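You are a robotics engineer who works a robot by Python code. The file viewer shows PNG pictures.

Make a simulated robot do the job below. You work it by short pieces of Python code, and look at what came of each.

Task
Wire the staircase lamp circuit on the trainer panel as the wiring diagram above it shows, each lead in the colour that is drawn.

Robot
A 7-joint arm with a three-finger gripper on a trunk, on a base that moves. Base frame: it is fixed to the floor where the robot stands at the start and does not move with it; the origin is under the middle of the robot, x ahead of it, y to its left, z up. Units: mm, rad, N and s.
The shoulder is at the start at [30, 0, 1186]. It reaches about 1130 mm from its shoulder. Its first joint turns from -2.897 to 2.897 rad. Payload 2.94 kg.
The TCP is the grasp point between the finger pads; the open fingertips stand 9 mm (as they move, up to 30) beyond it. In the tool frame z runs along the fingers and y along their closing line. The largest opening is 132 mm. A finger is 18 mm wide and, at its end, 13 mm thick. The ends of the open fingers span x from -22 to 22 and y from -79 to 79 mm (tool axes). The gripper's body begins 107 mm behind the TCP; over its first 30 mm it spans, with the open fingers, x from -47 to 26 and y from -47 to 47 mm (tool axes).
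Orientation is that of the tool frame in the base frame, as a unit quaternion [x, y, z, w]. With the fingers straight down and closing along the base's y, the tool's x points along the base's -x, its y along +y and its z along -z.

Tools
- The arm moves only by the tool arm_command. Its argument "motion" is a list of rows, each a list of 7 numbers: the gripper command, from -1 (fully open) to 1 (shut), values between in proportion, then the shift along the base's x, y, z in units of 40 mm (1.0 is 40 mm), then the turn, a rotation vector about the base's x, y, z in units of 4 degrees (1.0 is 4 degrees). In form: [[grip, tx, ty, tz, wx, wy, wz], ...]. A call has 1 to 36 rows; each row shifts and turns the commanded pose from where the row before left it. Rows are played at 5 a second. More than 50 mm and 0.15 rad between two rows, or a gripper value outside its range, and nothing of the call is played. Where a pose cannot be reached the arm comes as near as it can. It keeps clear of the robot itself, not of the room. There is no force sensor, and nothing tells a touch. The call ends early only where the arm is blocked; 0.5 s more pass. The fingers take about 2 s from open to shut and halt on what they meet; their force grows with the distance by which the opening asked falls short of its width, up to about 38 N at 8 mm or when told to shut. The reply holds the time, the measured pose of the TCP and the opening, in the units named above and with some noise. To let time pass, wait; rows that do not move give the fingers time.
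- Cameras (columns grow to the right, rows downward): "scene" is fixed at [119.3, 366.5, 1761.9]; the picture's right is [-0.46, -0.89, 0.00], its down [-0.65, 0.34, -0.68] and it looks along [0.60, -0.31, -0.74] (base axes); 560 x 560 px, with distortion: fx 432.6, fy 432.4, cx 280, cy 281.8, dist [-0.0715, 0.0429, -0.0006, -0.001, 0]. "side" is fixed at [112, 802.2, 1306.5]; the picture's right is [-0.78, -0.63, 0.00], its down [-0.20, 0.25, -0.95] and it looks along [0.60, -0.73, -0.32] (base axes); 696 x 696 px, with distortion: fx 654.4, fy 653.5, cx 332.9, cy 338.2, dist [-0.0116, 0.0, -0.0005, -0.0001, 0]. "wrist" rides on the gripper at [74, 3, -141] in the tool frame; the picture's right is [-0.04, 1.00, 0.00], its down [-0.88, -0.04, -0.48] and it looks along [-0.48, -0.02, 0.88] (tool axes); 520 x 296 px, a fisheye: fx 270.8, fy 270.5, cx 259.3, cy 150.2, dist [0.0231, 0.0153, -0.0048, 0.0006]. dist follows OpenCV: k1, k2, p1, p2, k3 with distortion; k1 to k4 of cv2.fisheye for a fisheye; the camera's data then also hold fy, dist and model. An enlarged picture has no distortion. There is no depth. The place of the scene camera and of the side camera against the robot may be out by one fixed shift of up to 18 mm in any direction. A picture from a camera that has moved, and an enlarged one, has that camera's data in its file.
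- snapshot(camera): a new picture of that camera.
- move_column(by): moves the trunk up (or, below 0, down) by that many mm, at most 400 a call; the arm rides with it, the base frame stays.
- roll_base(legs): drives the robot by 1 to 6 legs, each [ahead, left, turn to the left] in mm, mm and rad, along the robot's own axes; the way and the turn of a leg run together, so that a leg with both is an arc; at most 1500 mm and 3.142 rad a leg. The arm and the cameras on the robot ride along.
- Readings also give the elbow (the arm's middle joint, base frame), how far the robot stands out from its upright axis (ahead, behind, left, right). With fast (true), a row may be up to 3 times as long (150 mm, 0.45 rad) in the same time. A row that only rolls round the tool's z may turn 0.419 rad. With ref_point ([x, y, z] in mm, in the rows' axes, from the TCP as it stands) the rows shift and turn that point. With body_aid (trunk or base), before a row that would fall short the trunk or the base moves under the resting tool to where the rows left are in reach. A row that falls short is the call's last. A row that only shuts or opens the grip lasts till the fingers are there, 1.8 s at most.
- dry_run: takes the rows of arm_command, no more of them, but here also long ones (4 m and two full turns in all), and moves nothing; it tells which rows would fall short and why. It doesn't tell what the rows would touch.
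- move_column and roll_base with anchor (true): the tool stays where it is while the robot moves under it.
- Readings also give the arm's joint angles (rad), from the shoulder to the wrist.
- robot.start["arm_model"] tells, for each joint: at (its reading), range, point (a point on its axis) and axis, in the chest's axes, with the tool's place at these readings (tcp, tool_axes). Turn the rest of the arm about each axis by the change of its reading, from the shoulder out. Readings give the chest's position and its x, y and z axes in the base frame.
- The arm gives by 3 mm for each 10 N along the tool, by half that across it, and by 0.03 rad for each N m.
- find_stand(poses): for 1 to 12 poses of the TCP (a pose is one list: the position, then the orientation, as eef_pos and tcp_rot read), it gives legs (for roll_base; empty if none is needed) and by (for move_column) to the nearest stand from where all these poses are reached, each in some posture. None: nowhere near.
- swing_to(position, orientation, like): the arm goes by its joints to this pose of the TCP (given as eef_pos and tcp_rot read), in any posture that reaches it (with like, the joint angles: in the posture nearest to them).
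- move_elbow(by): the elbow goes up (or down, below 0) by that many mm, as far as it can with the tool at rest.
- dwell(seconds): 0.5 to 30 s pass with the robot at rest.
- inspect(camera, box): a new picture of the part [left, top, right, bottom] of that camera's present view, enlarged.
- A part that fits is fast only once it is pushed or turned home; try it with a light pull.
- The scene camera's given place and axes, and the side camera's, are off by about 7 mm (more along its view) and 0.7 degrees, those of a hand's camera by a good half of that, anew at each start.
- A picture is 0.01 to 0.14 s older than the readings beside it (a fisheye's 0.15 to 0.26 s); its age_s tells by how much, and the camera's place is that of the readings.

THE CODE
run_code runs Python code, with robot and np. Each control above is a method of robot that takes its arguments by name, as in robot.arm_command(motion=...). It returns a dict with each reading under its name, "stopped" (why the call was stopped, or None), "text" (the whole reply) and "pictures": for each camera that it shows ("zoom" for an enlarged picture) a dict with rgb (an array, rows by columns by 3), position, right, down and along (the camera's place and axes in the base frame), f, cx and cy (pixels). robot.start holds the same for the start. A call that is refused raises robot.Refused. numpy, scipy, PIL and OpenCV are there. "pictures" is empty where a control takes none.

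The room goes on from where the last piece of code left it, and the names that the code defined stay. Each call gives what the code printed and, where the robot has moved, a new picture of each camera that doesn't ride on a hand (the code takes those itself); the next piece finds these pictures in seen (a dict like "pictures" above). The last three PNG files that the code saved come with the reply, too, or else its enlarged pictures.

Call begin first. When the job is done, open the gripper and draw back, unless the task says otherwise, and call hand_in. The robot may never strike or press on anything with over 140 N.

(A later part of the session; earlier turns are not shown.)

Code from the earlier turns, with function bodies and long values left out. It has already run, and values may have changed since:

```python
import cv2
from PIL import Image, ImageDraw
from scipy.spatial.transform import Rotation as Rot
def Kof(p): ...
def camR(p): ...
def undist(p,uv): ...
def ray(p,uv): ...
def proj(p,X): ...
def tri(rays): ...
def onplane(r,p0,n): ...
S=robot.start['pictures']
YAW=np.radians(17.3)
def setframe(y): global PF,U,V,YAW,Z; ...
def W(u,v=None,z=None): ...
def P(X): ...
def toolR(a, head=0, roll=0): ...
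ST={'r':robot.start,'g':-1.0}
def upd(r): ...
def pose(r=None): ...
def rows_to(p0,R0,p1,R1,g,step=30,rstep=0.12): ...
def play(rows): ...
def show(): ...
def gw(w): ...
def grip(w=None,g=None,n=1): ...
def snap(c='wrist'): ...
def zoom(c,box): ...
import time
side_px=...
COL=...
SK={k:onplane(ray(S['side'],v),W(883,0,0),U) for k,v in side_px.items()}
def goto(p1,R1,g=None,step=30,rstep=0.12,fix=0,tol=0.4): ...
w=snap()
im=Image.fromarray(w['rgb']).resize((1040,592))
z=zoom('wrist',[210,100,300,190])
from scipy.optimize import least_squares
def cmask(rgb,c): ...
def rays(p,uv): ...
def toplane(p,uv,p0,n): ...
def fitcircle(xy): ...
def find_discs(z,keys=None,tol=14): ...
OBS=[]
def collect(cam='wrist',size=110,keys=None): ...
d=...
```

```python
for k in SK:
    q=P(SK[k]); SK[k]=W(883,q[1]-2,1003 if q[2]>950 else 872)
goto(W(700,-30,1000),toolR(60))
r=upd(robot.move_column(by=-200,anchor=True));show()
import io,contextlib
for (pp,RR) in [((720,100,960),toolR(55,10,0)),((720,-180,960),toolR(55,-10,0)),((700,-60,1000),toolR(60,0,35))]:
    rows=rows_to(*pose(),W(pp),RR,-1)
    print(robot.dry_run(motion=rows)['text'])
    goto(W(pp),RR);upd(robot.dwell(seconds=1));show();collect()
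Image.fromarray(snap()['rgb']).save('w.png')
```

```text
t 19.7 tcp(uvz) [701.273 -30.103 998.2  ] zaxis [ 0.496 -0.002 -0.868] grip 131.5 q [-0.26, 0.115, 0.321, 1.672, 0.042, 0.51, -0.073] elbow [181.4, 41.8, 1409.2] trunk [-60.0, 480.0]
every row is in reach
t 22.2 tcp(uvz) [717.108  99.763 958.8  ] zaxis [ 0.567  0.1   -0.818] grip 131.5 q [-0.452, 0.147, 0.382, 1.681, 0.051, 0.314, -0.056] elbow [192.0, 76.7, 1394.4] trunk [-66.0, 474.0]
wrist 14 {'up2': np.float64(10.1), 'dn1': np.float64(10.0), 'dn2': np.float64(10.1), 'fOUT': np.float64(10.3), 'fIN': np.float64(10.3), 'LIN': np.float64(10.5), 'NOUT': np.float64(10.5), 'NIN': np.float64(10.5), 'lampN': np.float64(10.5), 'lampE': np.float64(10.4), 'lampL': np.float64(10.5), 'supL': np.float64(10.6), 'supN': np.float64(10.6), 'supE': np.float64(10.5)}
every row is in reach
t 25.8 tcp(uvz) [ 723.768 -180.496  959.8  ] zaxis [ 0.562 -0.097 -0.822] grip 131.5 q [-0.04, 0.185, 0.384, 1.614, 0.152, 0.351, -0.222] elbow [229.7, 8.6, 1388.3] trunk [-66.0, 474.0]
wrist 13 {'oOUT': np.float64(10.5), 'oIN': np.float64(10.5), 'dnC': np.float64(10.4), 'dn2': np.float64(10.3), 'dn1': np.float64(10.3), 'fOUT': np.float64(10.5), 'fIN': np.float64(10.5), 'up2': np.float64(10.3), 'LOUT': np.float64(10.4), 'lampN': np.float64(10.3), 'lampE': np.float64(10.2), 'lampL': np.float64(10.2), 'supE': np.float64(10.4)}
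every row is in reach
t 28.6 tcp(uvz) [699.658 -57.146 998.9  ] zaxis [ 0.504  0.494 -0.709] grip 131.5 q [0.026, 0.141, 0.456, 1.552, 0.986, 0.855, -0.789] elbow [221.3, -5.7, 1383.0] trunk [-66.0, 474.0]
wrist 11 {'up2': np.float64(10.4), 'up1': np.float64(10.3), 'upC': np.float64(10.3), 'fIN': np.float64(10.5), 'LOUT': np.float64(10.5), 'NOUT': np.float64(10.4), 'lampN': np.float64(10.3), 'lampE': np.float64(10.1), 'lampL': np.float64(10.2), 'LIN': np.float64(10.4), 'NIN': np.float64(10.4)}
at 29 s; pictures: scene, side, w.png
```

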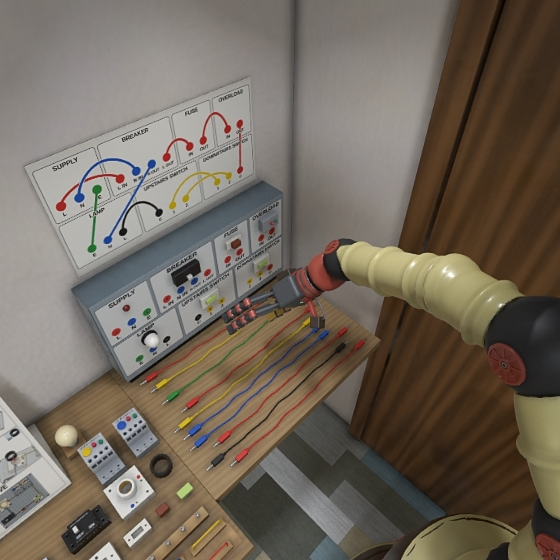

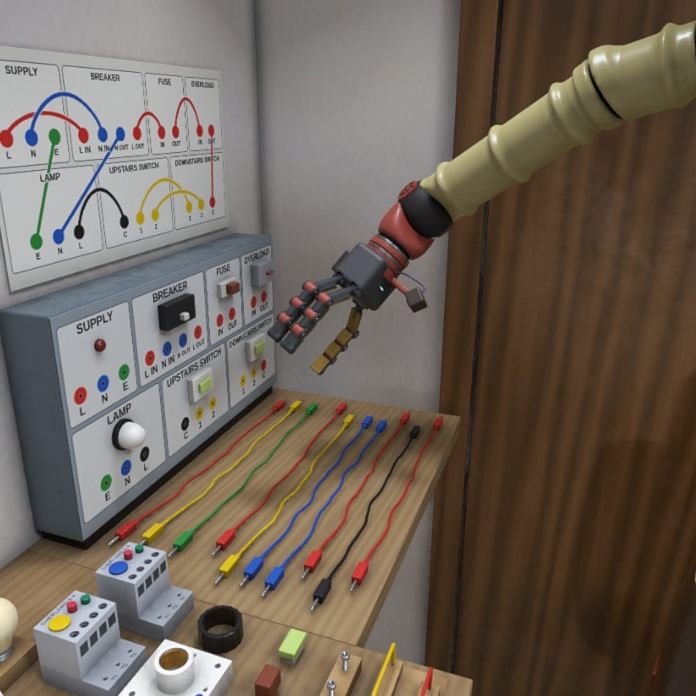

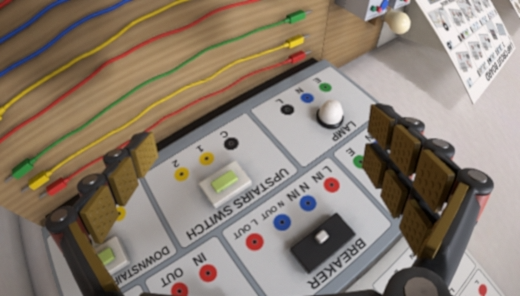

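```python
for (pp,RR) in [((700,-60,1000),toolR(60,0,-35)),((760,-120,980),toolR(60,-50,0)),((720,-60,980),toolR(75,0,0)),((760,0,980),toolR(60,50,0)),((790,-60,1010),toolR(40,0,0)),((780,-60,900),toolR(55,0,0)),((600,-60,1050),toolR(50,0,0))]:
    rows=rows_to(*pose(),W(pp),RR,-1)
    t=robot.dry_run(motion=rows)['text']
    if 'every row' not in t: print(t);continue
    goto(W(pp),RR);upd(robot.dwell(seconds=1));show();collect()
Image.fromarray(snap()['rgb']).save('w.png')
```

```text
t 32.2 tcp(uvz) [ 698.339  -62.391 1000.9  ] zaxis [ 0.499 -0.494 -0.712] grip 131.5 q [-0.447, 0.072, 0.492, 1.597, -1.005, 0.721, 0.681] elbow [185.8, 74.5, 1391.2] trunk [-66.0, 474.0]
wrist 12 {'fOUT': np.float64(10.3), 'dnC': np.float64(10.1), 'dn2': np.float64(10.1), 'LOUT': np.float64(10.4), 'fIN': np.float64(10.4), 'up1': np.float64(10.3), 'up2': np.float64(10.2), 'dn1': np.float64(10.1), 'LIN': np.float64(10.5), 'NIN': np.float64(10.5), 'NOUT': np.float64(10.4), 'upC': np.float64(10.3)}
t 35.7 tcp(uvz) [ 758.848 -119.99   979.6  ] zaxis [ 0.316 -0.387 -0.866] grip 131.5 q [-0.29, 0.307, 0.417, 1.285, -0.536, 0.846, 1.164] elbow [266.2, 74.0, 1353.9] trunk [-66.0, 474.0]
wrist 10 {'oOUT': np.float64(10.5), 'oIN': np.float64(10.5), 'fOUT': np.float64(10.6), 'dnC': np.float64(10.2), 'dn2': np.float64(10.2), 'dn1': np.float64(10.2), 'fIN': np.float64(10.5), 'up2': np.float64(10.3), 'up1': np.float64(10.4), 'upC': np.float64(10.4)}
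t 38.6 tcp(uvz) [721.125 -59.852 980.3  ] zaxis [ 0.261 -0.001 -0.965] grip 131.5 q [-0.218, 0.269, 0.356, 1.365, 0.03, 0.883, -0.093] elbow [248.2, 48.2, 1373.9] trunk [-66.0, 474.0]
wrist 11 {'fOUT': np.float64(10.4), 'dn1': np.float64(10.1), 'fIN': np.float64(10.5), 'LOUT': np.float64(10.5), 'up2': np.float64(10.3), 'up1': np.float64(10.3), 'upC': np.float64(10.3), 'LIN': np.float64(10.5), 'NOUT': np.float64(10.5), 'NIN': np.float64(10.5), 'supL': np.float64(10.4)}
t 41.7 tcp(uvz) [757.41    0.487 978.9  ] zaxis [ 0.312  0.384 -0.869] grip 131.5 q [-0.155, 0.33, 0.405, 1.265, 0.562, 0.932, -1.314] elbow [277.9, 37.3, 1352.9] trunk [-66.0, 474.0]
wrist 11 {'up1': np.float64(10.4), 'up2': np.float64(10.4), 'upC': np.float64(10.3), 'LIN': np.float64(10.6), 'NIN': np.float64(10.6), 'supE': np.float64(10.5), 'lampN': np.float64(10.5), 'lampE': np.float64(10.4), 'lampL': np.float64(10.4), 'supL': np.float64(10.5), 'supN': np.float64(10.6)}
t 45.5 tcp(uvz) [ 791.052  -59.637 1011.7  ] zaxis [ 0.766 -0.    -0.643] grip 131.5 q [-0.211, 0.147, 0.431, 1.599, 0.663, 0.11, -0.721] elbow [215.0, 39.3, 1389.8] trunk [-66.0, 474.0]
wrist 16 {'oOUT': np.float64(10.5), 'oIN': np.float64(10.5), 'dnC': np.float64(10.3), 'dn2': np.float64(10.2), 'dn1': np.float64(10.2), 'fIN': np.float64(10.5), 'up2': np.float64(10.4), 'up1': np.float64(10.4), 'upC': np.float64(10.4), 'LOUT': np.float64(10.6), 'NOUT': np.float64(10.6), 'NIN': np.float64(10.6), 'lampN': np.float64(10.4), 'lampE': np.float64(10.3), 'lampL': np.float64(10.4), 'supL': np.float64(10.5)}
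t 47.7 tcp(uvz) [780.183 -60.232 899.9  ] zaxis [ 0.576  0.    -0.817] grip 131.5 q [-0.216, 0.415, 0.208, 1.665, 0.211, 0.239, -0.278] elbow [279.8, 53.4, 1363.3] trunk [-66.0, 474.0]
wrist 7 {'oOUT': np.float64(10.5), 'dnC': np.float64(10.4), 'up2': np.float64(10.5), 'up1': np.float64(10.5), 'upC': np.float64(10.5), 'supL': np.float64(10.5), 'supN': np.float64(10.6)}
t 50.8 tcp(uvz) [ 600.108  -59.656 1051.4  ] zaxis [ 0.645 -0.005 -0.764] grip 131.5 q [-0.176, -0.129, 0.19, 2.072, 0.251, 0.319, -0.337] elbow [54.8, 5.8, 1443.2] trunk [-66.0, 474.0]
wrist 16 {'oIN': np.float64(10.3), 'fOUT': np.float64(10.2), 'fIN': np.float64(10.2), 'dnC': np.float64(10.2), 'dn2': np.float64(10.1), 'dn1': np.float64(10.0), 'up2': np.float64(10.1), 'up1': np.float64(10.1), 'upC': np.float64(10.1), 'LOUT': np.float64(10.3), 'LIN': np.float64(10.4), 'NOUT': np.float64(10.3), 'NIN': np.float64(10.3), 'lampN': np.float64(10.1), 'lampL': np.float64(10.0), 'supE': np.float64(10.1)}
at 51 s; pictures: scene, side, w.png
```

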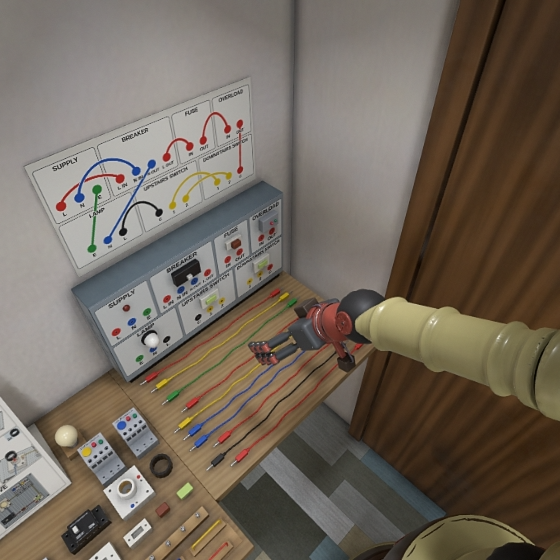

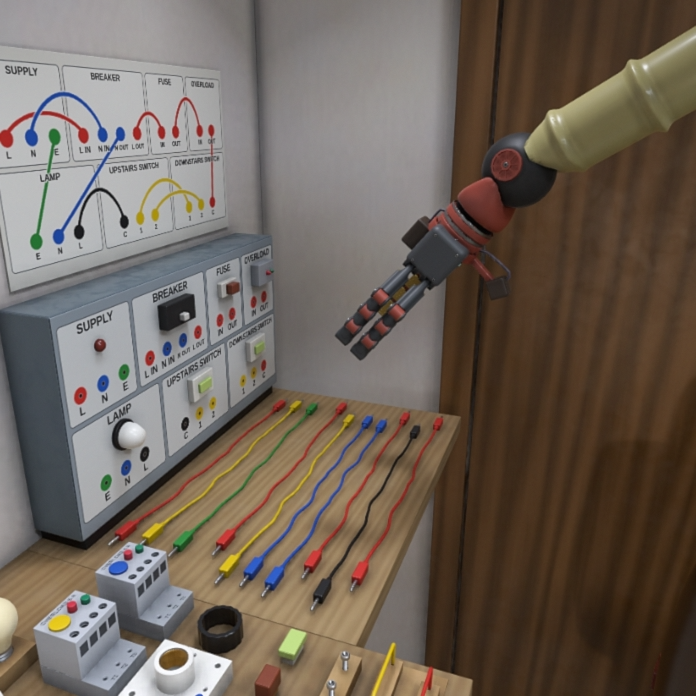

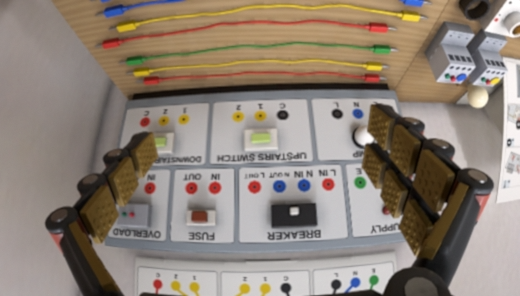

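```python
keys=list(SK)
WO=[o for o in OBS if o['cam']=='wrist']
def resid(x,WO=WO):
    dt=x[:3];dR=Rot.from_rotvec(x[3:6]).as_matrix();X=x[6:66].reshape(-1,3);out=[]
    for o in WO:
        pos=o['pos']+o['R']@dt;R=o['R']@dR
        xc=(X[keys.index(o['k'])]-pos)@R
        out+=list((xc[:2]/xc[2]-o['n'])*xc[2])
    return np.array(out)
x0=np.r_[np.zeros(6),np.array([SK[k] for k in keys]).ravel()]
s=least_squares(resid,x0,loss='soft_l1',f_scale=0.5)
print(s.x[:3],np.degrees(s.x[3:6]),'rms',np.sqrt(np.mean(s.fun**2)))
J=s.jac;cov=np.linalg.inv(J.T@J)*np.mean(s.fun**2);print(np.sqrt(np.diag(cov))[:9])
X=s.x[6:].reshape(-1,3)
for k,q in zip(keys,X): print(k,P(q))
f=s.fun.reshape(-1,2)
for v in sorted(set(o['view'] for o in WO)):
    i=[j for j,o in enumerate(WO) if o['view']==v];print(v,f[i].mean(0),f[i].std(0))
```

```text
[0.828 2.252 4.023] [ 0.689 -0.051 -0.279] rms 0.5823680381063318
[0.339 0.392 0.227 0.001 0.001 0.001 1.072 1.607 0.434]
supL [ 879.535  180.539 1004.619]
supN [ 879.277  139.617 1004.202]
supE [ 877.159   99.443 1005.043]
LIN [ 878.785   44.893 1005.178]
NIN [ 879.691    5.005 1005.052]
NOUT [ 881.074  -35.047 1004.93 ]
LOUT [ 880.019  -74.868 1005.252]
fIN [ 881.786 -140.045 1004.832]
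fOUT [ 882.076 -179.934 1004.647]
oIN [ 881.043 -254.784 1004.95 ]
oOUT [ 882.271 -294.574 1004.244]
lampE [876.292 156.173 875.833]
lampN [876.692 116.41  875.961]
lampL [877.257  76.596 875.696]
upC [880.605 -22.787 874.419]
up1 [880.816 -62.915 874.51 ]
up2 [ 880.357 -102.768  874.954]
dn1 [ 881.558 -204.751  874.597]
dn2 [ 882.242 -245.196  874.29 ]
dnC [ 882.196 -284.771  874.407]
0 [0.812 0.465] [0.438 0.22 ]
1 [-0.115  0.155] [0.21  0.274]
2 [-0.995 -0.029] [0.462 0.371]
3 [-0.003 -0.148] [0.12  0.107]
4 [ 0.111 -0.235] [0.14  0.145]
5 [-0.026  0.274] [0.374 0.287]
6 [-1.025 -0.511] [0.268 0.16 ]
7 [-0.691  0.604] [0.608 0.249]
8 [ 0.441 -0.493] [0.405 0.334]
9 [0.373 0.182] [0.797 0.286]
10 [ 0.324 -0.065] [0.317 0.187]
at 51 s; pictures: none, as the robot has not moved
```

```python
views=sorted(set(o['view'] for o in WO));nv=len(views)
def model(x):
    yaw,u0,tilt,zu,zl=x[6:11];vs=x[11:31]
    Rp=Rot.from_euler('z',yaw).as_matrix()
    return np.array([Rp@np.array([u0+tilt*((zu if i<11 else zl)-940),vs[i],zu if i<11 else zl]) for i in range(20)])
def resid2(x,sp=1.0,sr=0.003):
    dt=x[:3];dR=Rot.from_rotvec(x[3:6]).as_matrix();X=model(x);out=[];E=x[32:].reshape(-1,6)
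    ER=Rot.from_rotvec(E[:,3:]).as_matrix()
    for o in WO:
        j=views.index(o['view'])
        pos=o['pos']+o['R']@dt+E[j,:3];R=ER[j]@o['R']@dR
        xc=(X[keys.index(o['k'])]-pos)@R
        out+=list((xc[:2]/xc[2]*(1+x[31])-o['n'])*xc[2]/0.05)
    return np.r_[out,(E[:,:3]/sp).ravel(),(E[:,3:]/sr).ravel()]
x0=np.r_[s.x[:6],YAW,880,0,1005,875,[P(q)[1] for q in X],0,np.zeros(6*nv)]
s2=least_squares(resid2,x0,x_scale='jac')
x=s2.x;print(x[:3],np.degrees(x[3:6]),np.degrees(x[6]),x[7:11],'f',x[31]);print(x[11:31]);print('rms',0.05*np.sqrt(np.mean(s2.fun[:2*len(WO)]**2)))
E=x[32:].reshape(-1,6);print(np.c_[P(E[:,:3]),np.degrees(P(E[:,3:]))])
print(np.sqrt(np.diag(np.linalg.inv(s2.jac.T@s2.jac)))[:12])
```

```text
[0.946 0.97  4.278] [ 0.402 -0.051 -0.338] 17.904543472724097 [ 879.53     0.    1005.049  875.222] f 0.0001430606902348329
[ 170.755  130.807   90.862   35.918   -3.994  -43.941  -83.866 -148.81  -188.727 -264.658 -304.533  147.763  107.804   67.879  -32.027  -71.955 -111.896 -213.752
 -253.7   -293.545]
rms 0.029695283225638677
[[ 1.041  0.604 -0.026  0.036 -0.052  0.012]
 [-0.401  0.383 -0.112 -0.048 -0.044 -0.031]
 [-0.32  -0.775  0.446 -0.081  0.022 -0.023]
 [ 0.409  0.107 -0.29   0.051  0.069  0.054]
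 [-0.46   0.075  0.096 -0.052  0.061 -0.004]
 [ 0.544 -0.334 -0.115 -0.016 -0.042  0.018]
 [-0.197 -0.775 -0.593 -0.035  0.006 -0.009]
 [ 0.513 -0.261  0.445  0.021 -0.025 -0.058]
 [-0.744 -0.086 -0.127  0.148 -0.023  0.075]
 [-1.19   0.326  0.813 -0.005 -0.051  0.054]
 [ 0.806  0.736 -0.539 -0.041  0.08  -0.019]]
[0.702 0.99  0.901 0.002 0.002 0.001 0.002 1.133 0.002 1.151 1.234 1.877]
at 51 s; pictures: none, as the robot has not moved
```

```python
HE=(x[:3].copy(),Rot.from_rotvec(x[3:6]).as_matrix())
setframe(x[6]);UP=879.5;sc=40/39.94
vs=x[11:31];vm=vs.mean()
for i,k in enumerate(keys): SK[k]=W(UP,vm+(vs[i]-vm)*sc,1005.1 if i<11 else 875.1)
print({k:round(P(SK[k])[1],2) for k in SK})
CORR={'wrist':HE}
def fixcam(p,cam):
    if cam not in CORR or p.get('fixed'): return p
    dt,dR=CORR[cam];R=camR(p);q=dict(p);q['raw_pos']=np.array(p['position'],float);q['raw_R']=R;q['position']=p['position']+R@dt;R=R@dR
    q['right'],q['down'],q['along']=R.T;q['fixed']=True;return q
def snap(c='wrist'):
    r=robot.snapshot(camera=c); return fixcam(r['pictures'][c],c)
def zoom(c,box):
    r=robot.inspect(camera=c,box=[int(round(b)) for b in box]); return fixcam(r['pictures']['zoom'],c)
# rough first correction from hand-picked pixels
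def pnp(p,Xs,ns,sp=8,sr=0.012,sig=1e-3):
    R0=camR(p)
    def f(y):
        xc=(Xs-(p['position']+R0@y[:3]))@(R0@Rot.from_rotvec(y[3:]).as_matrix())
        return np.r_[((xc[:,:2]/xc[:,2:]-ns)/sig).ravel(),y[:3]/sp,y[3:]/sr]
    s=least_squares(f,np.zeros(6),x_scale='jac');return s.x,s.fun[:-6]*sig
y,res=pnp(S['side'],np.array([SK[k] for k in keys]),undist(S['side'],[side_px[k] for k in keys]),sp=12);print(y,res.std()*654)
CORR['side']=(y[:3],Rot.from_rotvec(y[3:]).as_matrix())
ks=['supL','supE','LIN','LOUT','oOUT','lampE','upC','dnC'];px=[(116,332),(147,313),(166,299),(207,273),(272,233),(140,359),(198,316),(269,267)]
y,res=pnp(S['scene'],np.array([SK[k] for k in ks]),undist(S['scene'],px),sp=12,sig=2e-3);print(y,res.std()*432)
CORR['scene']=(y[:3],Rot.from_rotvec(y[3:]).as_matrix())
def find_discs(z,keys=None,tol=14,maxres=0.3):
    out={}
    H,Wd=z['rgb'].shape[:2];bl=cv2.GaussianBlur(z['rgb'],(0,0),0.8)
    for c in 'rbgyk':
        ks=[k for k in (keys or SK) if COL[k]==c]
        if not ks: continue
        cs,_=cv2.findContours(cmask(bl,c).astype(np.uint8),cv2.RETR_EXTERNAL,cv2.CHAIN_APPROX_NONE)
        for ct in cs:
            ct=ct[:,0].astype(float)
            if len(ct)<40 or ct.min()<1 or ct[:,0].max()>Wd-2 or ct[:,1].max()>H-2: continue
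            X=P(toplane(z,ct,W(UP,0,0),U)); cc,r,res=fitcircle(X[:,1:])
            if not(8<r<12) or res.std()>maxres: continue
            C=W(UP,*cc);k=min(ks,key=lambda k:np.linalg.norm(SK[k]-C))
            if np.linalg.norm(SK[k]-C)<tol:
                xc=(C-z['position'])@camR(z); out[k]=(xc[:2]/xc[2],r,res.std())
    return out
for cam,size in (('side',110),('scene',90)):
    w=snap(cam);got={}
    for k in keys:
        if k in got: continue
        xx,yy=proj(w,SK[k])[0]
        z=zoom(cam,[xx-20,yy-size*0.7,xx-20+size,yy+size*0.3]);got={**find_discs(z,maxres=0.7),**got}
    ks=list(got);y,res=pnp(S[cam],np.array([SK[k] for k in ks]),np.array([got[k][0] for k in ks]),sp=12,sig=1e-4)
    print(cam,len(ks),y[:3],np.degrees(y[3:]),res.std()*1000)
    CORR[cam]=(y[:3],Rot.from_rotvec(y[3:]).as_matrix())
```

```text
{'supL': np.float64(171.11), 'supN': np.float64(131.1), 'supE': np.float64(91.09), 'LIN': np.float64(36.07), 'NIN': np.float64(-3.9), 'NOUT': np.float64(-43.91), 'LOUT': np.float64(-83.9), 'fIN': np.float64(-148.94), 'fOUT': np.float64(-188.92), 'oIN': np.float64(-264.96), 'oOUT': np.float64(-304.9), 'lampE': np.float64(148.08), 'lampN': np.float64(108.06), 'lampL': np.float64(68.08), 'upC': np.float64(-31.98), 'up1': np.float64(-71.97), 'up2': np.float64(-111.97), 'dn1': np.float64(-213.98), 'dn2': np.float64(-253.99), 'dnC': np.float64(-293.89)}
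[  7.569 -10.34    4.416  -0.005   0.002   0.006] 0.5665310713403852
[ 0.081 -8.258 -5.171  0.003 -0.003 -0.001] 0.6696130965395932
side 20 [  6.562 -10.415   1.886] [-0.233  0.161  0.181] 0.01903429539274237
scene 19 [ 0.139 -5.768 -0.258] [ 0.226 -0.277  0.039] 0.04475103982944127
at 51 s; pictures: 163_zoom.png, 164_zoom.png, 165_zoom.png
```

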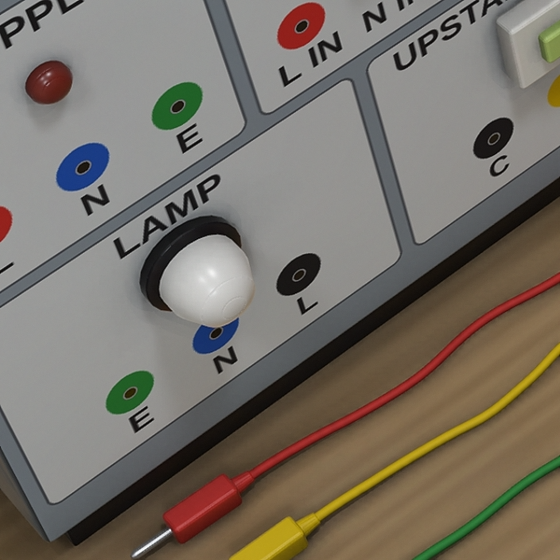

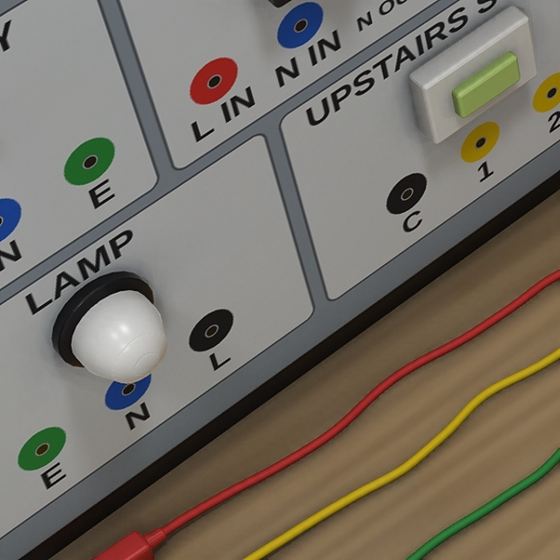

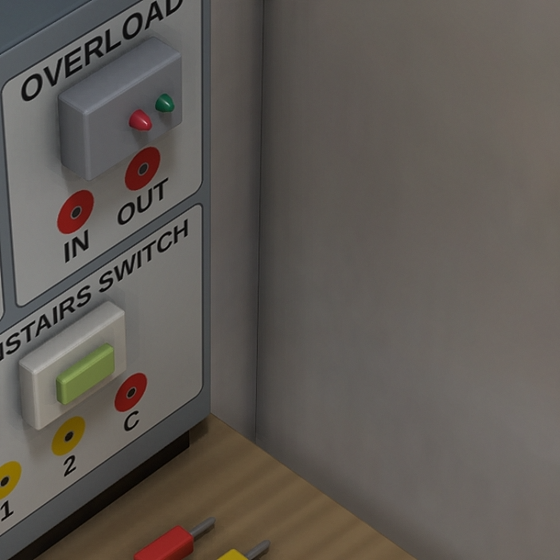

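```python
CAM={c:snap(c) for c in ('side','scene')}
def zat(cam,X,size=None,w=None):
    w=w or (CAM[cam] if cam in CAM else snap(cam))
    size=size or {'side':116,'scene':93,'wrist':87}[cam]
    H,Wd=w['rgb'].shape[:2]
    x,y=proj(w,X)[0];l=np.clip(x-size/2,0,Wd-size);t=np.clip(y-size/2,0,H-size)
    l=int(round(l));t=int(round(t))
    return zoom(cam,[l,t,l+size,t+size])
def save(p,name,marks=None,scale=1):
    im=Image.fromarray(p['rgb'])
    if scale!=1: im=im.resize((int(im.width*scale),int(im.height*scale)),Image.BICUBIC)
    if marks is not None:
        d=ImageDraw.Draw(im)
        for x,y in (proj(p,marks)+0.5)*scale-0.5: d.ellipse([x-2,y-2,x+2,y+2],outline='magenta')
    im.save(name)
Xp=W(550,115,805)
za=zat('side',Xp,70);zb=zat('scene',Xp,56)
save(za,'a.png');save(zb,'b.png')
```

```text
at 51 s; pictures: a.png, b.png
```

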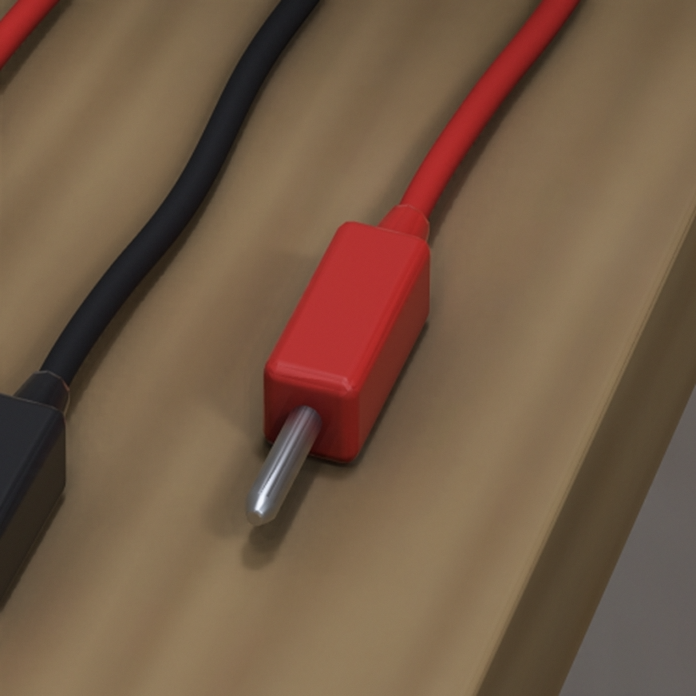

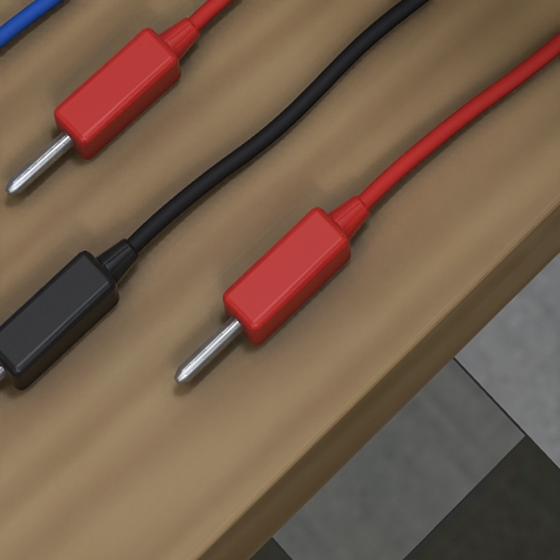

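```python
def T2(a,pa,b,pb,name=''):
    X,e=tri([ray(a,pa),ray(b,pb)]);print(name,P(X),round(e[0],2));return X
T2(za,(258,521),zb,(178,380),'tip')
T2(za,(307,418),zb,(237,326),'pinbase')
T2(za,(415,214),zb,(362,204),'relief end')
T2(za,(268,368),zb,(224,300),'top FL')
T2(za,(356,385),zb,(252,330),'top FR')
T2(za,(343,224),zb,(317,209),'top BL')
T2(za,(426,241),zb,(345,238),'top BR')
T2(za,(355,461),zb,(257,346),'bot FR')
Xp=W(860,108,915)
za=zat('side',Xp,100);zb=zat('scene',Xp,70)
save(za,'a.png');save(zb,'b.png')
```

```text
tip [549.277 147.74  805.417] 0.11
pinbase [548.869 130.807 806.711] 0.26
relief end [548.567  92.586 807.97 ] 0.11
top FL [553.852 130.008 811.633] 0.44
top FR [543.486 130.098 812.58 ] 0.1
top BL [554.477 101.316 810.954] 0.33
top BR [544.344 101.352 811.558] 0.12
bot FR [543.679 129.539 801.371] 0.12
at 51 s; pictures: a.png, b.png
```

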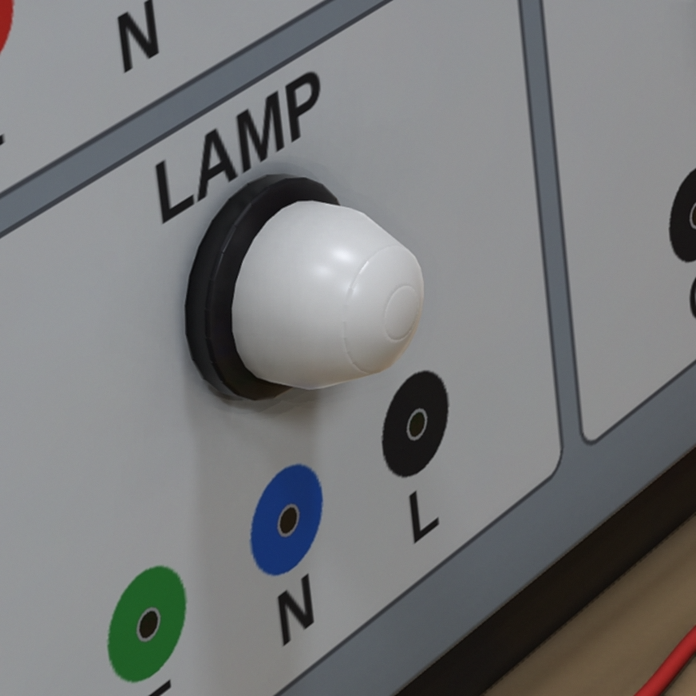

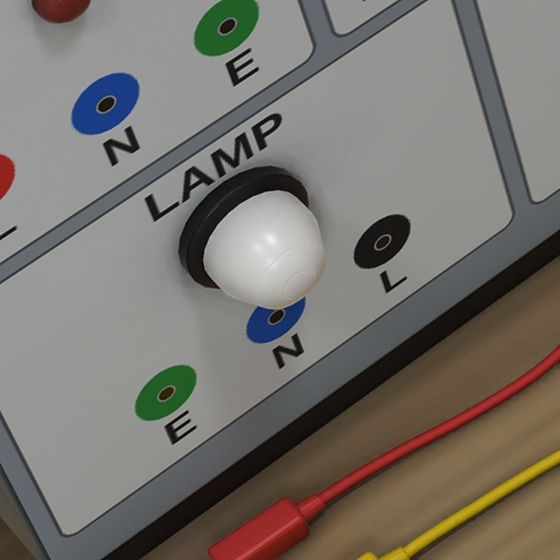

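```python
T2(za,(402,312),zb,(297,284),'lamp tip')
print(P(toplane(za,[(270,175),(250,401),(186,305)],W(UP,0,0),U)))
za=zat('side',W(865,-100,990),174);zb=zat('scene',W(865,-100,990),140)
save(za,'a.png');save(zb,'b.png')
zc=zat('side',W(865,-260,990),150);zd=zat('scene',W(865,-260,990),110)
Image.fromarray(np.hstack([zc['rgb'],np.pad(zd['rgb'],((0,136),(0,0),(0,0)))])).save('c.png')
```

```text
lamp tip [847.194 108.595 925.646] 0.3
[[879.5   101.565 944.684]
 [879.5   114.146 903.602]
 [879.5   127.879 930.323]]
at 51 s; pictures: a.png, b.png, c.png
```

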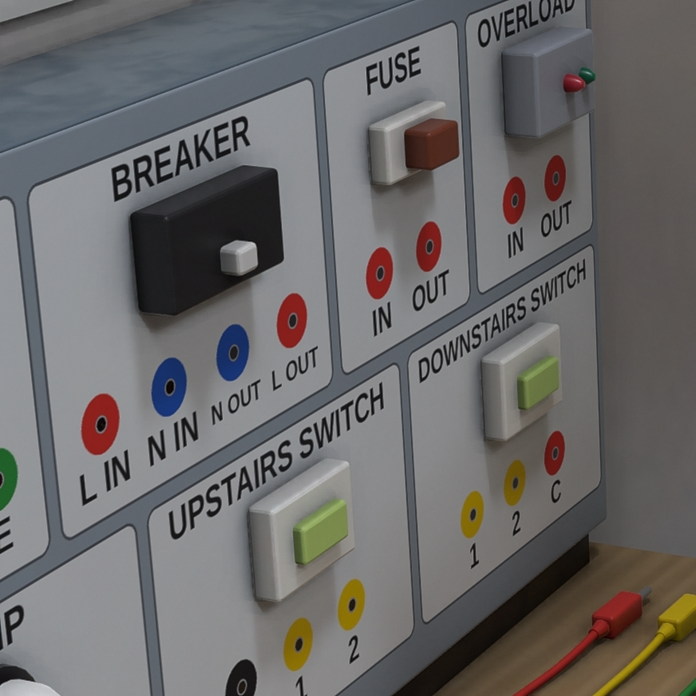

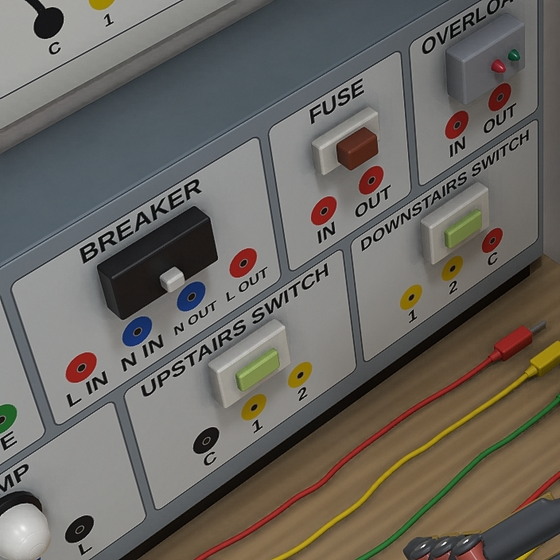

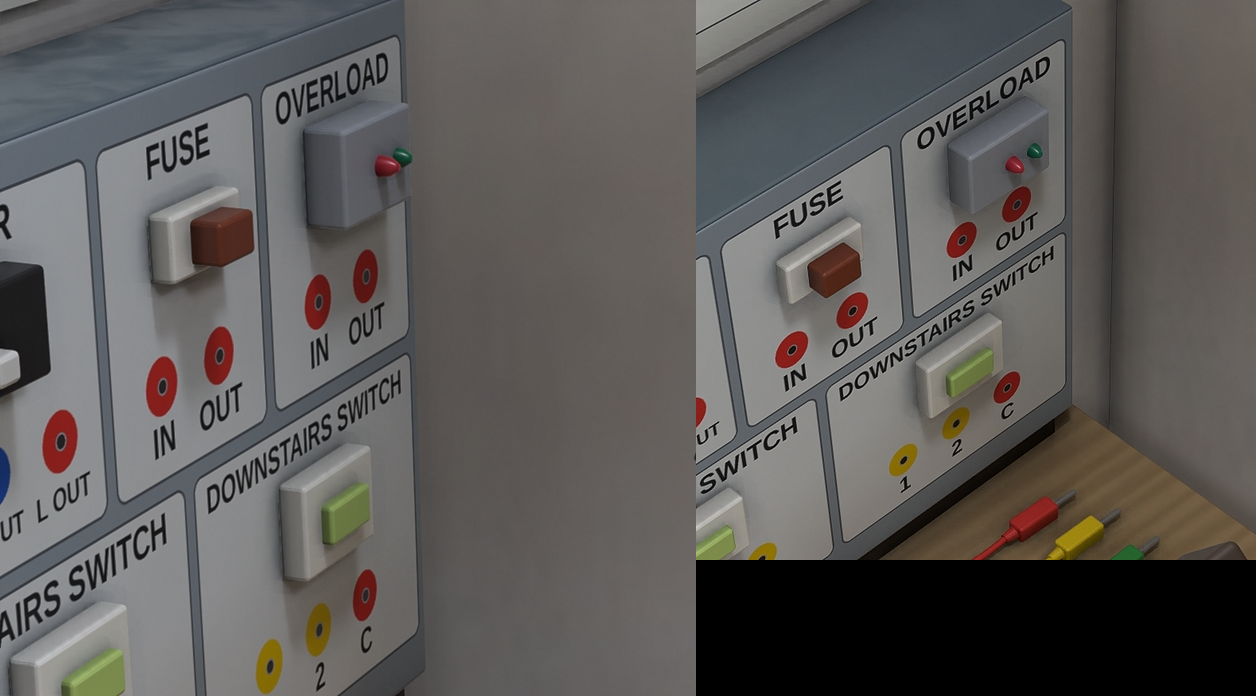

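```python
T2(za,(240,276),zb,(172,291),'brk toggle low')
T2(za,(176,315),zb,(122,319),'brk body low L')
T2(za,(283,259),zb,(218,258),'brk body low R')
T2(za,(304,563),zb,(243,390),'up rocker low L')
T2(za,(278,602),zb,(222,409),'up sw body low L')
T2(zc,(222,267),zd,(824-696,296),'fuse low')
T2(zc,(348,229),zd,(971-696,213),'ovl low L')
T2(zc,(398,167),zd,(1018-696,170),'ovl red')
T2(zc,(410,159),zd,(1037-696,156),'ovl green')
T2(zc,(404,3),zd,(1071-696,8),'panel top right')
print('wall corner',P(toplane(zd,[(1109-696,425),(1256-696,531),(1075-696,407)],W(0,0,800.5),Z)))
print('table corner',P(toplane(CAM['scene'],[(380,340),(218,499),(116,372)],W(0,0,800.5),Z)))
# wall corner line from two cameras
for c,pp in (('scene',[(296,20),(290,250)]),('side',[(255,20),(262,225)])):
    print(c,P(CAM[c]['position']),P(rays(CAM[c],pp)))
def ortho(ps,z=806,ur=(500,900),vr=(-400,260),res=0.5):
    us=np.arange(ur[1],ur[0],-res);vv=np.arange(vr[1],vr[0],-res)
    uu,v2=np.meshgrid(us,vv,indexing='ij');X=np.stack([uu,v2,np.full_like(uu,z)],-1).reshape(-1,3)@PF.T
    out=np.zeros(uu.shape+(3,),np.uint8)
    for p in ps:
        xy=proj(p,X).reshape(uu.shape+(2,)).astype(np.float32);H,Wd=p['rgb'].shape[:2]
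        ok=(xy[...,0]>=0)&(xy[...,0]<=Wd-1)&(xy[...,1]>=0)&(xy[...,1]<=H-1)&(((X-p['position'])@p['along']).reshape(uu.shape)>10)
        im=cv2.remap(p['rgb'],xy[...,0],xy[...,1],cv2.INTER_LINEAR);out[ok]=im[ok]
    im=Image.fromarray(out);d=ImageDraw.Draw(im)
    st=50 if (ur[1]-ur[0])>200 else 10
    for u in np.arange(np.ceil(ur[0]/st)*st,ur[1],st):
        y=(ur[1]-u)/res;d.line([0,y,8,y],fill='white');d.text((10,y-5),str(int(u)),fill='white')
    for v in np.arange(np.ceil(vr[0]/st)*st,vr[1],st):
        x=(vr[1]-v)/res;d.line([x,0,x,8],fill='white');d.text((x-8,10),str(int(v)),fill='white')
    return im
ortho([zoom('scene',[110,250,400,540])]).save('top.png')
```

```text
brk toggle low [ 857.841  -20.953 1043.456] 0.09
brk body low L [ 864.271   10.087 1038.126] 0.53
brk body low R [ 864.705  -58.821 1038.197] 0.05
up rocker low L [864.328 -57.716 917.764] 0.2
up sw body low L [867.849 -42.567 907.828] 0.6
fuse low [ 859.064 -158.125 1047.821] 0.74
ovl low L [ 862.435 -258.09  1037.123] 0.75
ovl red [ 853.116 -282.697 1056.147] 0.73
ovl green [ 855.054 -297.649 1055.678] 0.37
panel top right [ 882.131 -350.089 1105.424] 1.02
wall corner [[ 866.075 -365.911  800.5  ]
 [ 745.542 -364.81   800.5  ]
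 [ 891.594 -362.19   800.5  ]]
table corner [[ 520.661 -360.761  800.5  ]
 [ 517.19   210.678  800.5  ]
 [ 941.282  201.302  800.5  ]]
scene [ 228.968  309.094 1765.998] [[ 0.66  -0.703 -0.266]
 [ 0.504 -0.532 -0.681]]
side [ 348.934  721.781 1315.773] [[ 0.454 -0.882  0.125]
 [ 0.452 -0.878 -0.155]]
at 51 s; pictures: top.png
```

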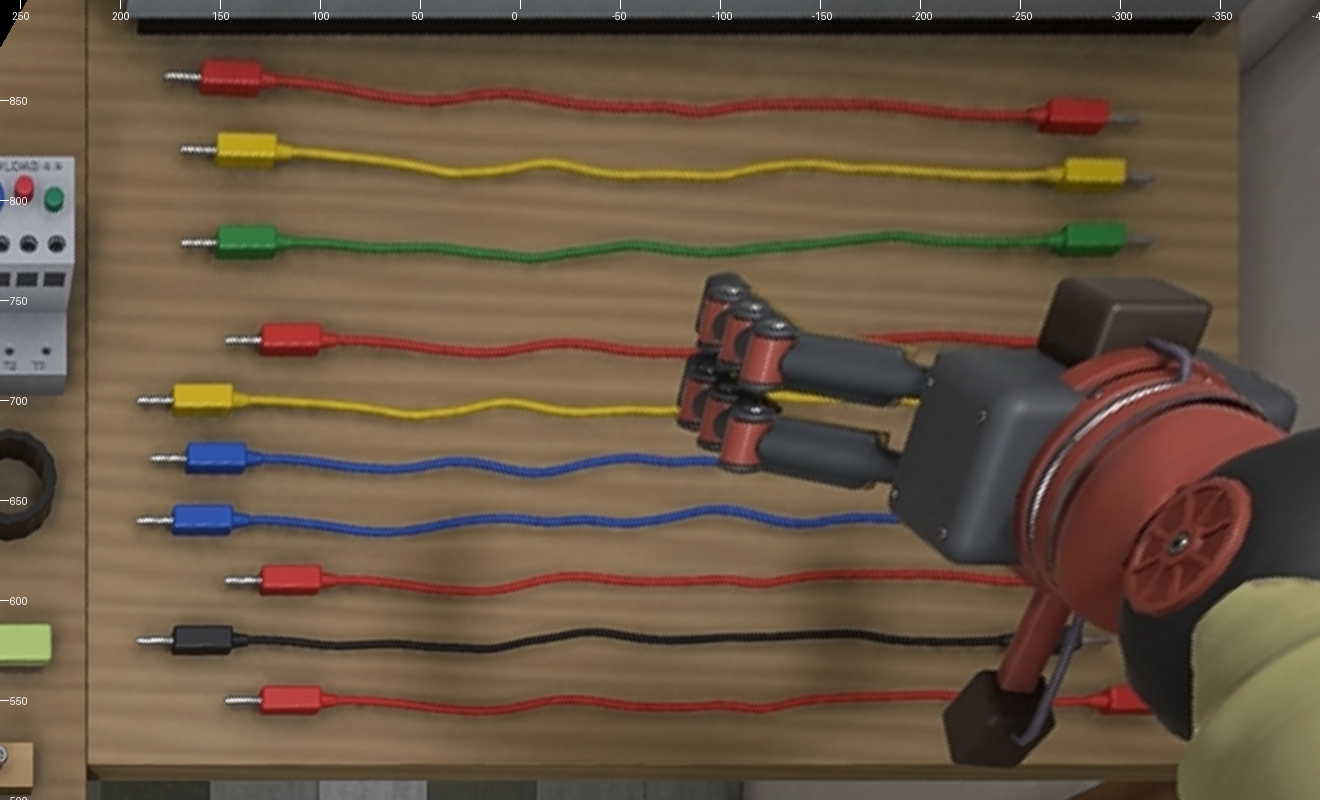

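```python
RC=None
w=snap();p,R=pose();print((w['raw_pos']-p)@R, R.T@w['raw_R'])
# raw camera axes in the tool frame, averaged from the given numbers
RC=R.T@w['raw_R'];TC=(w['raw_pos']-p)@R
goto(W(650,60,1050),toolR(75,-35));goto(W(650,60,1000),toolR(70,-66),g=gw(12),fix=1);upd(robot.dwell(seconds=1));show()
p,R=pose()
za=zat('side',p+R@np.array([0,0,-50]),170);save(za,'a.png',[p,p+R@[0,6,9],p+R@[0,-6,9],p+R@[0,47,-107],p+R@[0,-47,-107]])
zb=zat('side',p+R@np.array([0,0,-10]),70);save(zb,'b.png',[p,p+R@[22,6,9],p+R@[22,19,9],p+R@[9,-6,9],p+R@[9,-19,9]])
zc=zat('wrist',p+R@np.array([5,0,0]),87);save(zc,'c.png',[p,p+R@[22,6,9],p+R@[22,19,9],p+R@[9,-6,9],p+R@[9,-19,9]])
```

```text
[  73.616    2.407 -142.878] [[-0.043 -0.879 -0.475]
 [ 0.999 -0.039 -0.019]
 [-0.002 -0.475  0.88 ]]
t 55.9 tcp(uvz) [ 651.536   59.793 1000.7  ] zaxis [ 0.141 -0.312 -0.94 ] grip 12.0 q [-0.567, 0.333, 0.115, 1.567, -0.389, 1.091, 1.58] elbow [204.0, 111.6, 1397.1] trunk [-66.0, 474.0]
at 56 s; pictures: scene, side, a.png, b.png, c.png
```

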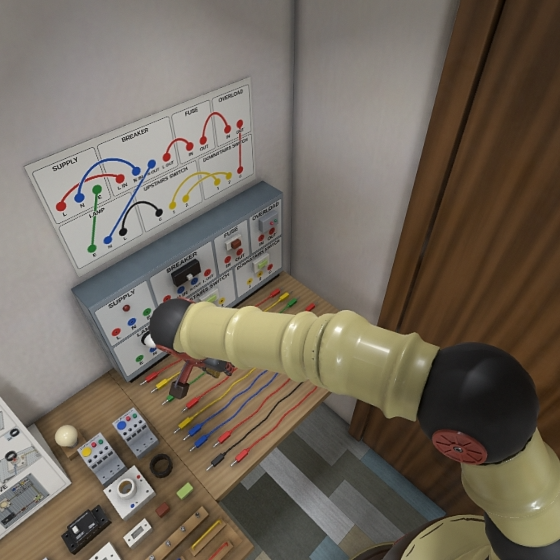

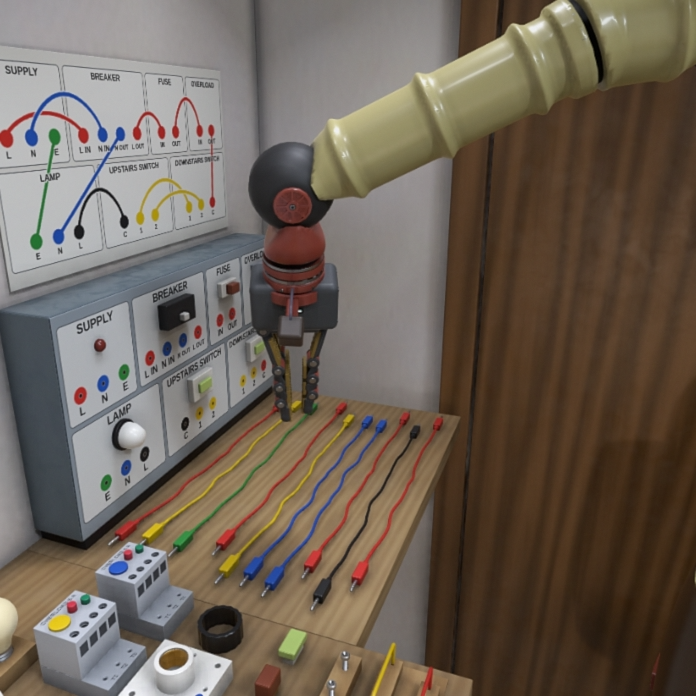

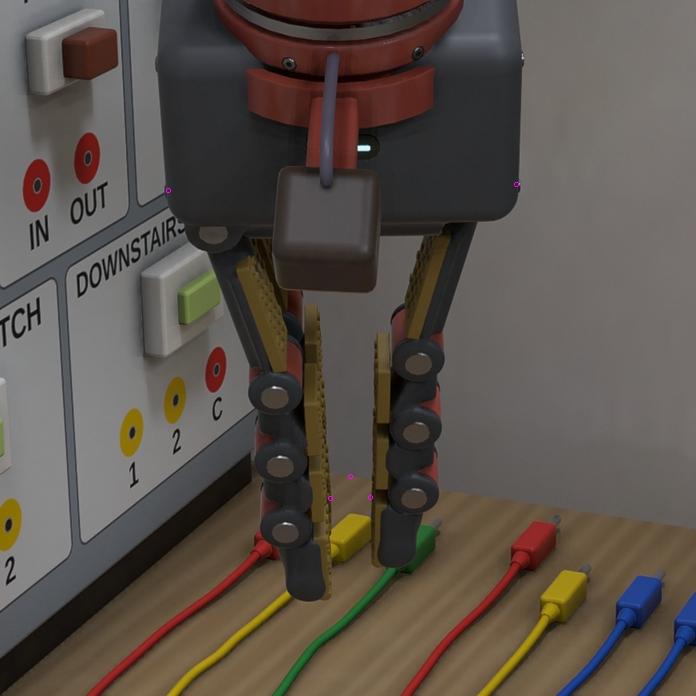

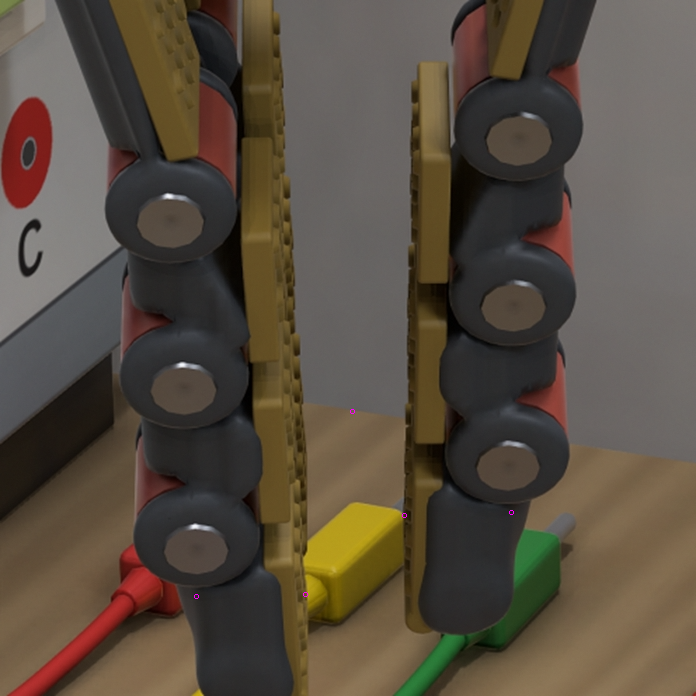

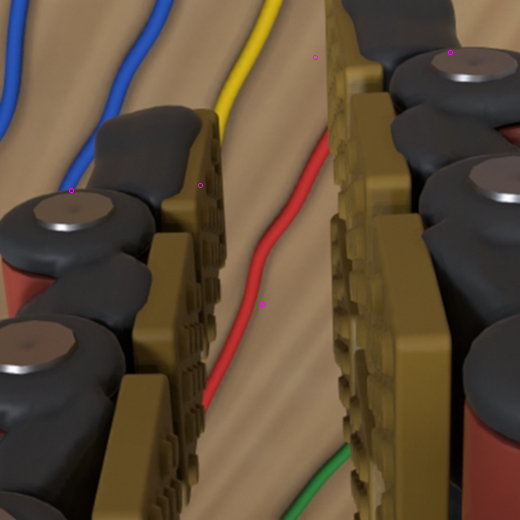

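```python
def tooln(w):
    # precise tool pose from the raw camera data
    R=w['raw_R']@RC.T; return w['raw_pos']-R@TC,R
zc=zat('wrist',p+R@np.array([10,0,-5]),130);save(zc,'c.png',scale=2)
def intool(z,uv,x): return (toplane(z,uv,p+R[:,0]*x,R[:,0])-p)@R
print(intool(zb,[(507,465),(513,305),(519,138),(420,632),(410,628),(510,600),(470,634)],9.5))
print(intool(zb,[(196,546),(184,387),(170,219)],22.5))
print(intool(za,[(327,599),(287,590),(305,601)],22))
print(intool(za,[(170,215),(515,215),(278,288),(376,290)],26))
```

```text
[[  9.5   -18.475   0.437]
 [  9.5   -19.24  -25.671]
 [  9.5   -19.974 -51.788]
 [  9.5    -7.691  28.556]
 [  9.5    -6.467  27.818]
 [  9.5   -18.795  23.379]
 [  9.5   -13.849  29.117]]
[[ 22.5    18.804   0.044]
 [ 22.5    19.366 -25.81 ]
 [ 22.5    20.086 -51.976]]
[[22.     7.487 28.741]
 [22.    19.142 24.541]
 [22.    13.99  29.354]]
[[  26.      44.782 -118.864]
 [  26.     -44.78  -116.871]
 [  26.      17.736  -93.728]
 [  26.      -8.238  -92.4  ]]
at 56 s; pictures: c.png
```

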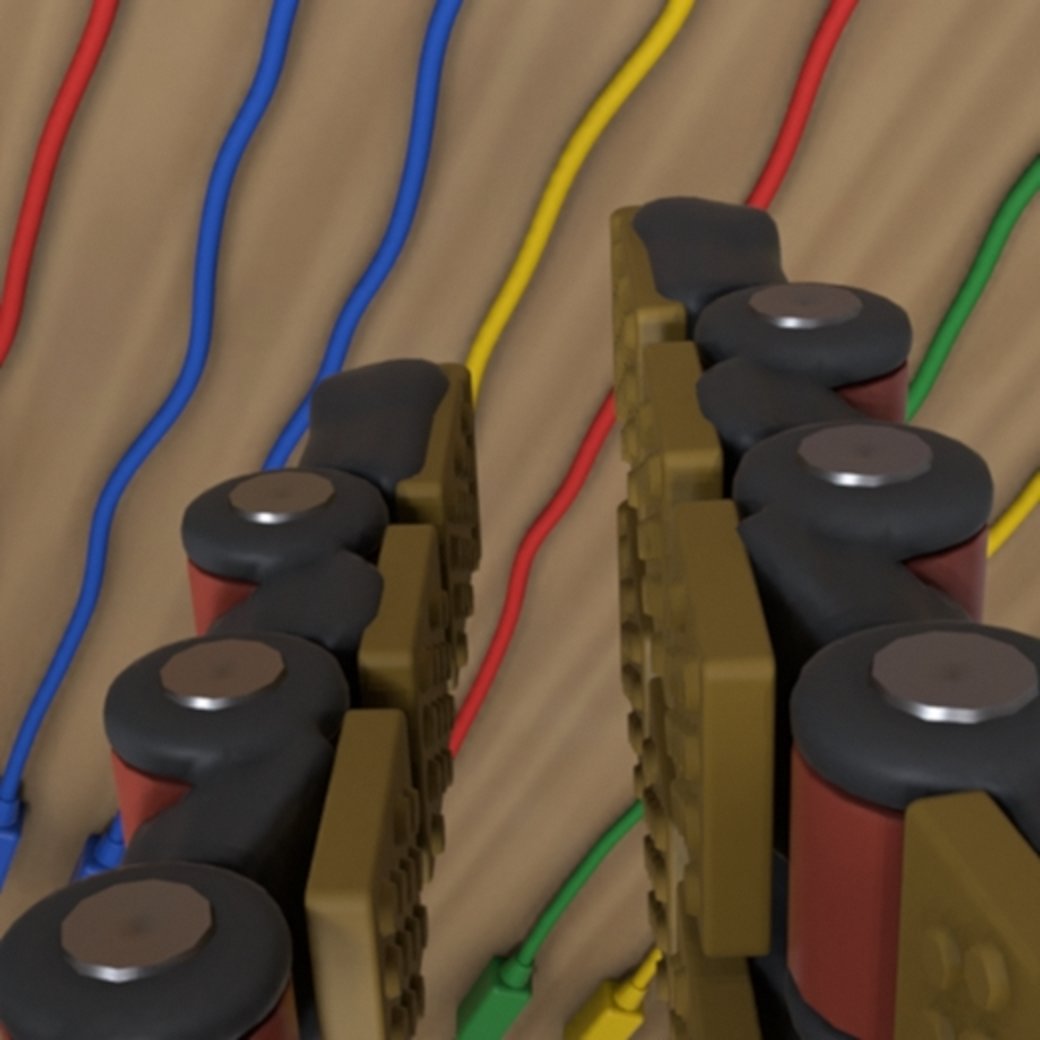

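```python
wp=(np.array([(282,493),(222,669),(137,922),(805,302),(865,451),(956,670)])+0.5)/2-0.5
sp_=[(507,465),(513,305),(519,138),(196,546),(184,387),(170,219)]
for a,b in zip(wp,sp_):
    X,e=tri([ray(zc,a),ray(zb,b)]);print((X-p)@R,round(e[0],2))
nw=undist(zc,wp)
# joint fit: sockets + knuckles (symmetric in y, fingers 13 mm apart in x)
def resid3(x):
    base=resid2(x[:-7],sp=0.7,sr=0.0012)
    xh=x[-7];Y=x[-6:-3];Zz=x[-3:]
    Xt=np.r_[np.c_[np.full(3,xh),-Y,Zz],np.c_[np.full(3,xh+13),Y,Zz]]
    xc=(Xt-(TC+RC@x[:3]))@(RC@Rot.from_rotvec(x[3:6]).as_matrix())
    r1=((xc[:,:2]/xc[:,2:]-nw)*xc[:,2:]/0.12).ravel()
    r2=np.r_[(Y-[18.64,19.3,20.03])/0.15,(np.diff(Zz)-[-26,-26.1])/0.2,(Zz[0]-0.24)/0.7,(xh-9.7)/0.7]
    return np.r_[base,r1,r2]
x3=least_squares(resid3,np.r_[s2.x,9.7,18.6,19.3,20,0,-26,-52],x_scale='jac')
x=x3.x;print(x[:3],np.degrees(x[3:6]),np.degrees(x[6]),x[7:11],'f',x[31],x[-7:]);print(x[11:31]-s2.x[11:31]);print(x3.fun[-19:])
E=x[32:-7].reshape(-1,6);print(E.std(0))
```

```text
[ 11.269 -17.916  -1.024] 0.55
[ 10.886 -18.728 -26.622] 0.53
[ 10.057 -19.582 -51.833] 0.51
[25.074 19.303 -2.652] 0.62
[ 25.088  19.868 -28.468] 0.64
[ 25.646  20.464 -55.097] 0.58
[0.324 0.231 5.381] [ 0.4   -0.112 -0.31 ] 17.838529934022425 [ 879.899    0.    1003.982  874.272] f 2.481434004118648e-05 [  9.856  18.754  19.421  20.116  -1.069 -27.195 -53.341]
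[-0.069 -0.033  0.007  0.055  0.089  0.122  0.155  0.209  0.243  0.308  0.344 -0.049 -0.013  0.022  0.111  0.146  0.181  0.269  0.305  0.34 ]
[-0.281  0.053  0.54  -0.203  0.431  0.065 -0.875  0.312 -0.104 -0.137 -0.039 -0.195  0.758  0.805  0.574 -0.632 -0.23  -1.87   0.223]
[0.745 0.599 0.463 0.001 0.001 0.001]
at 56 s; pictures: none, as the robot has not moved
```

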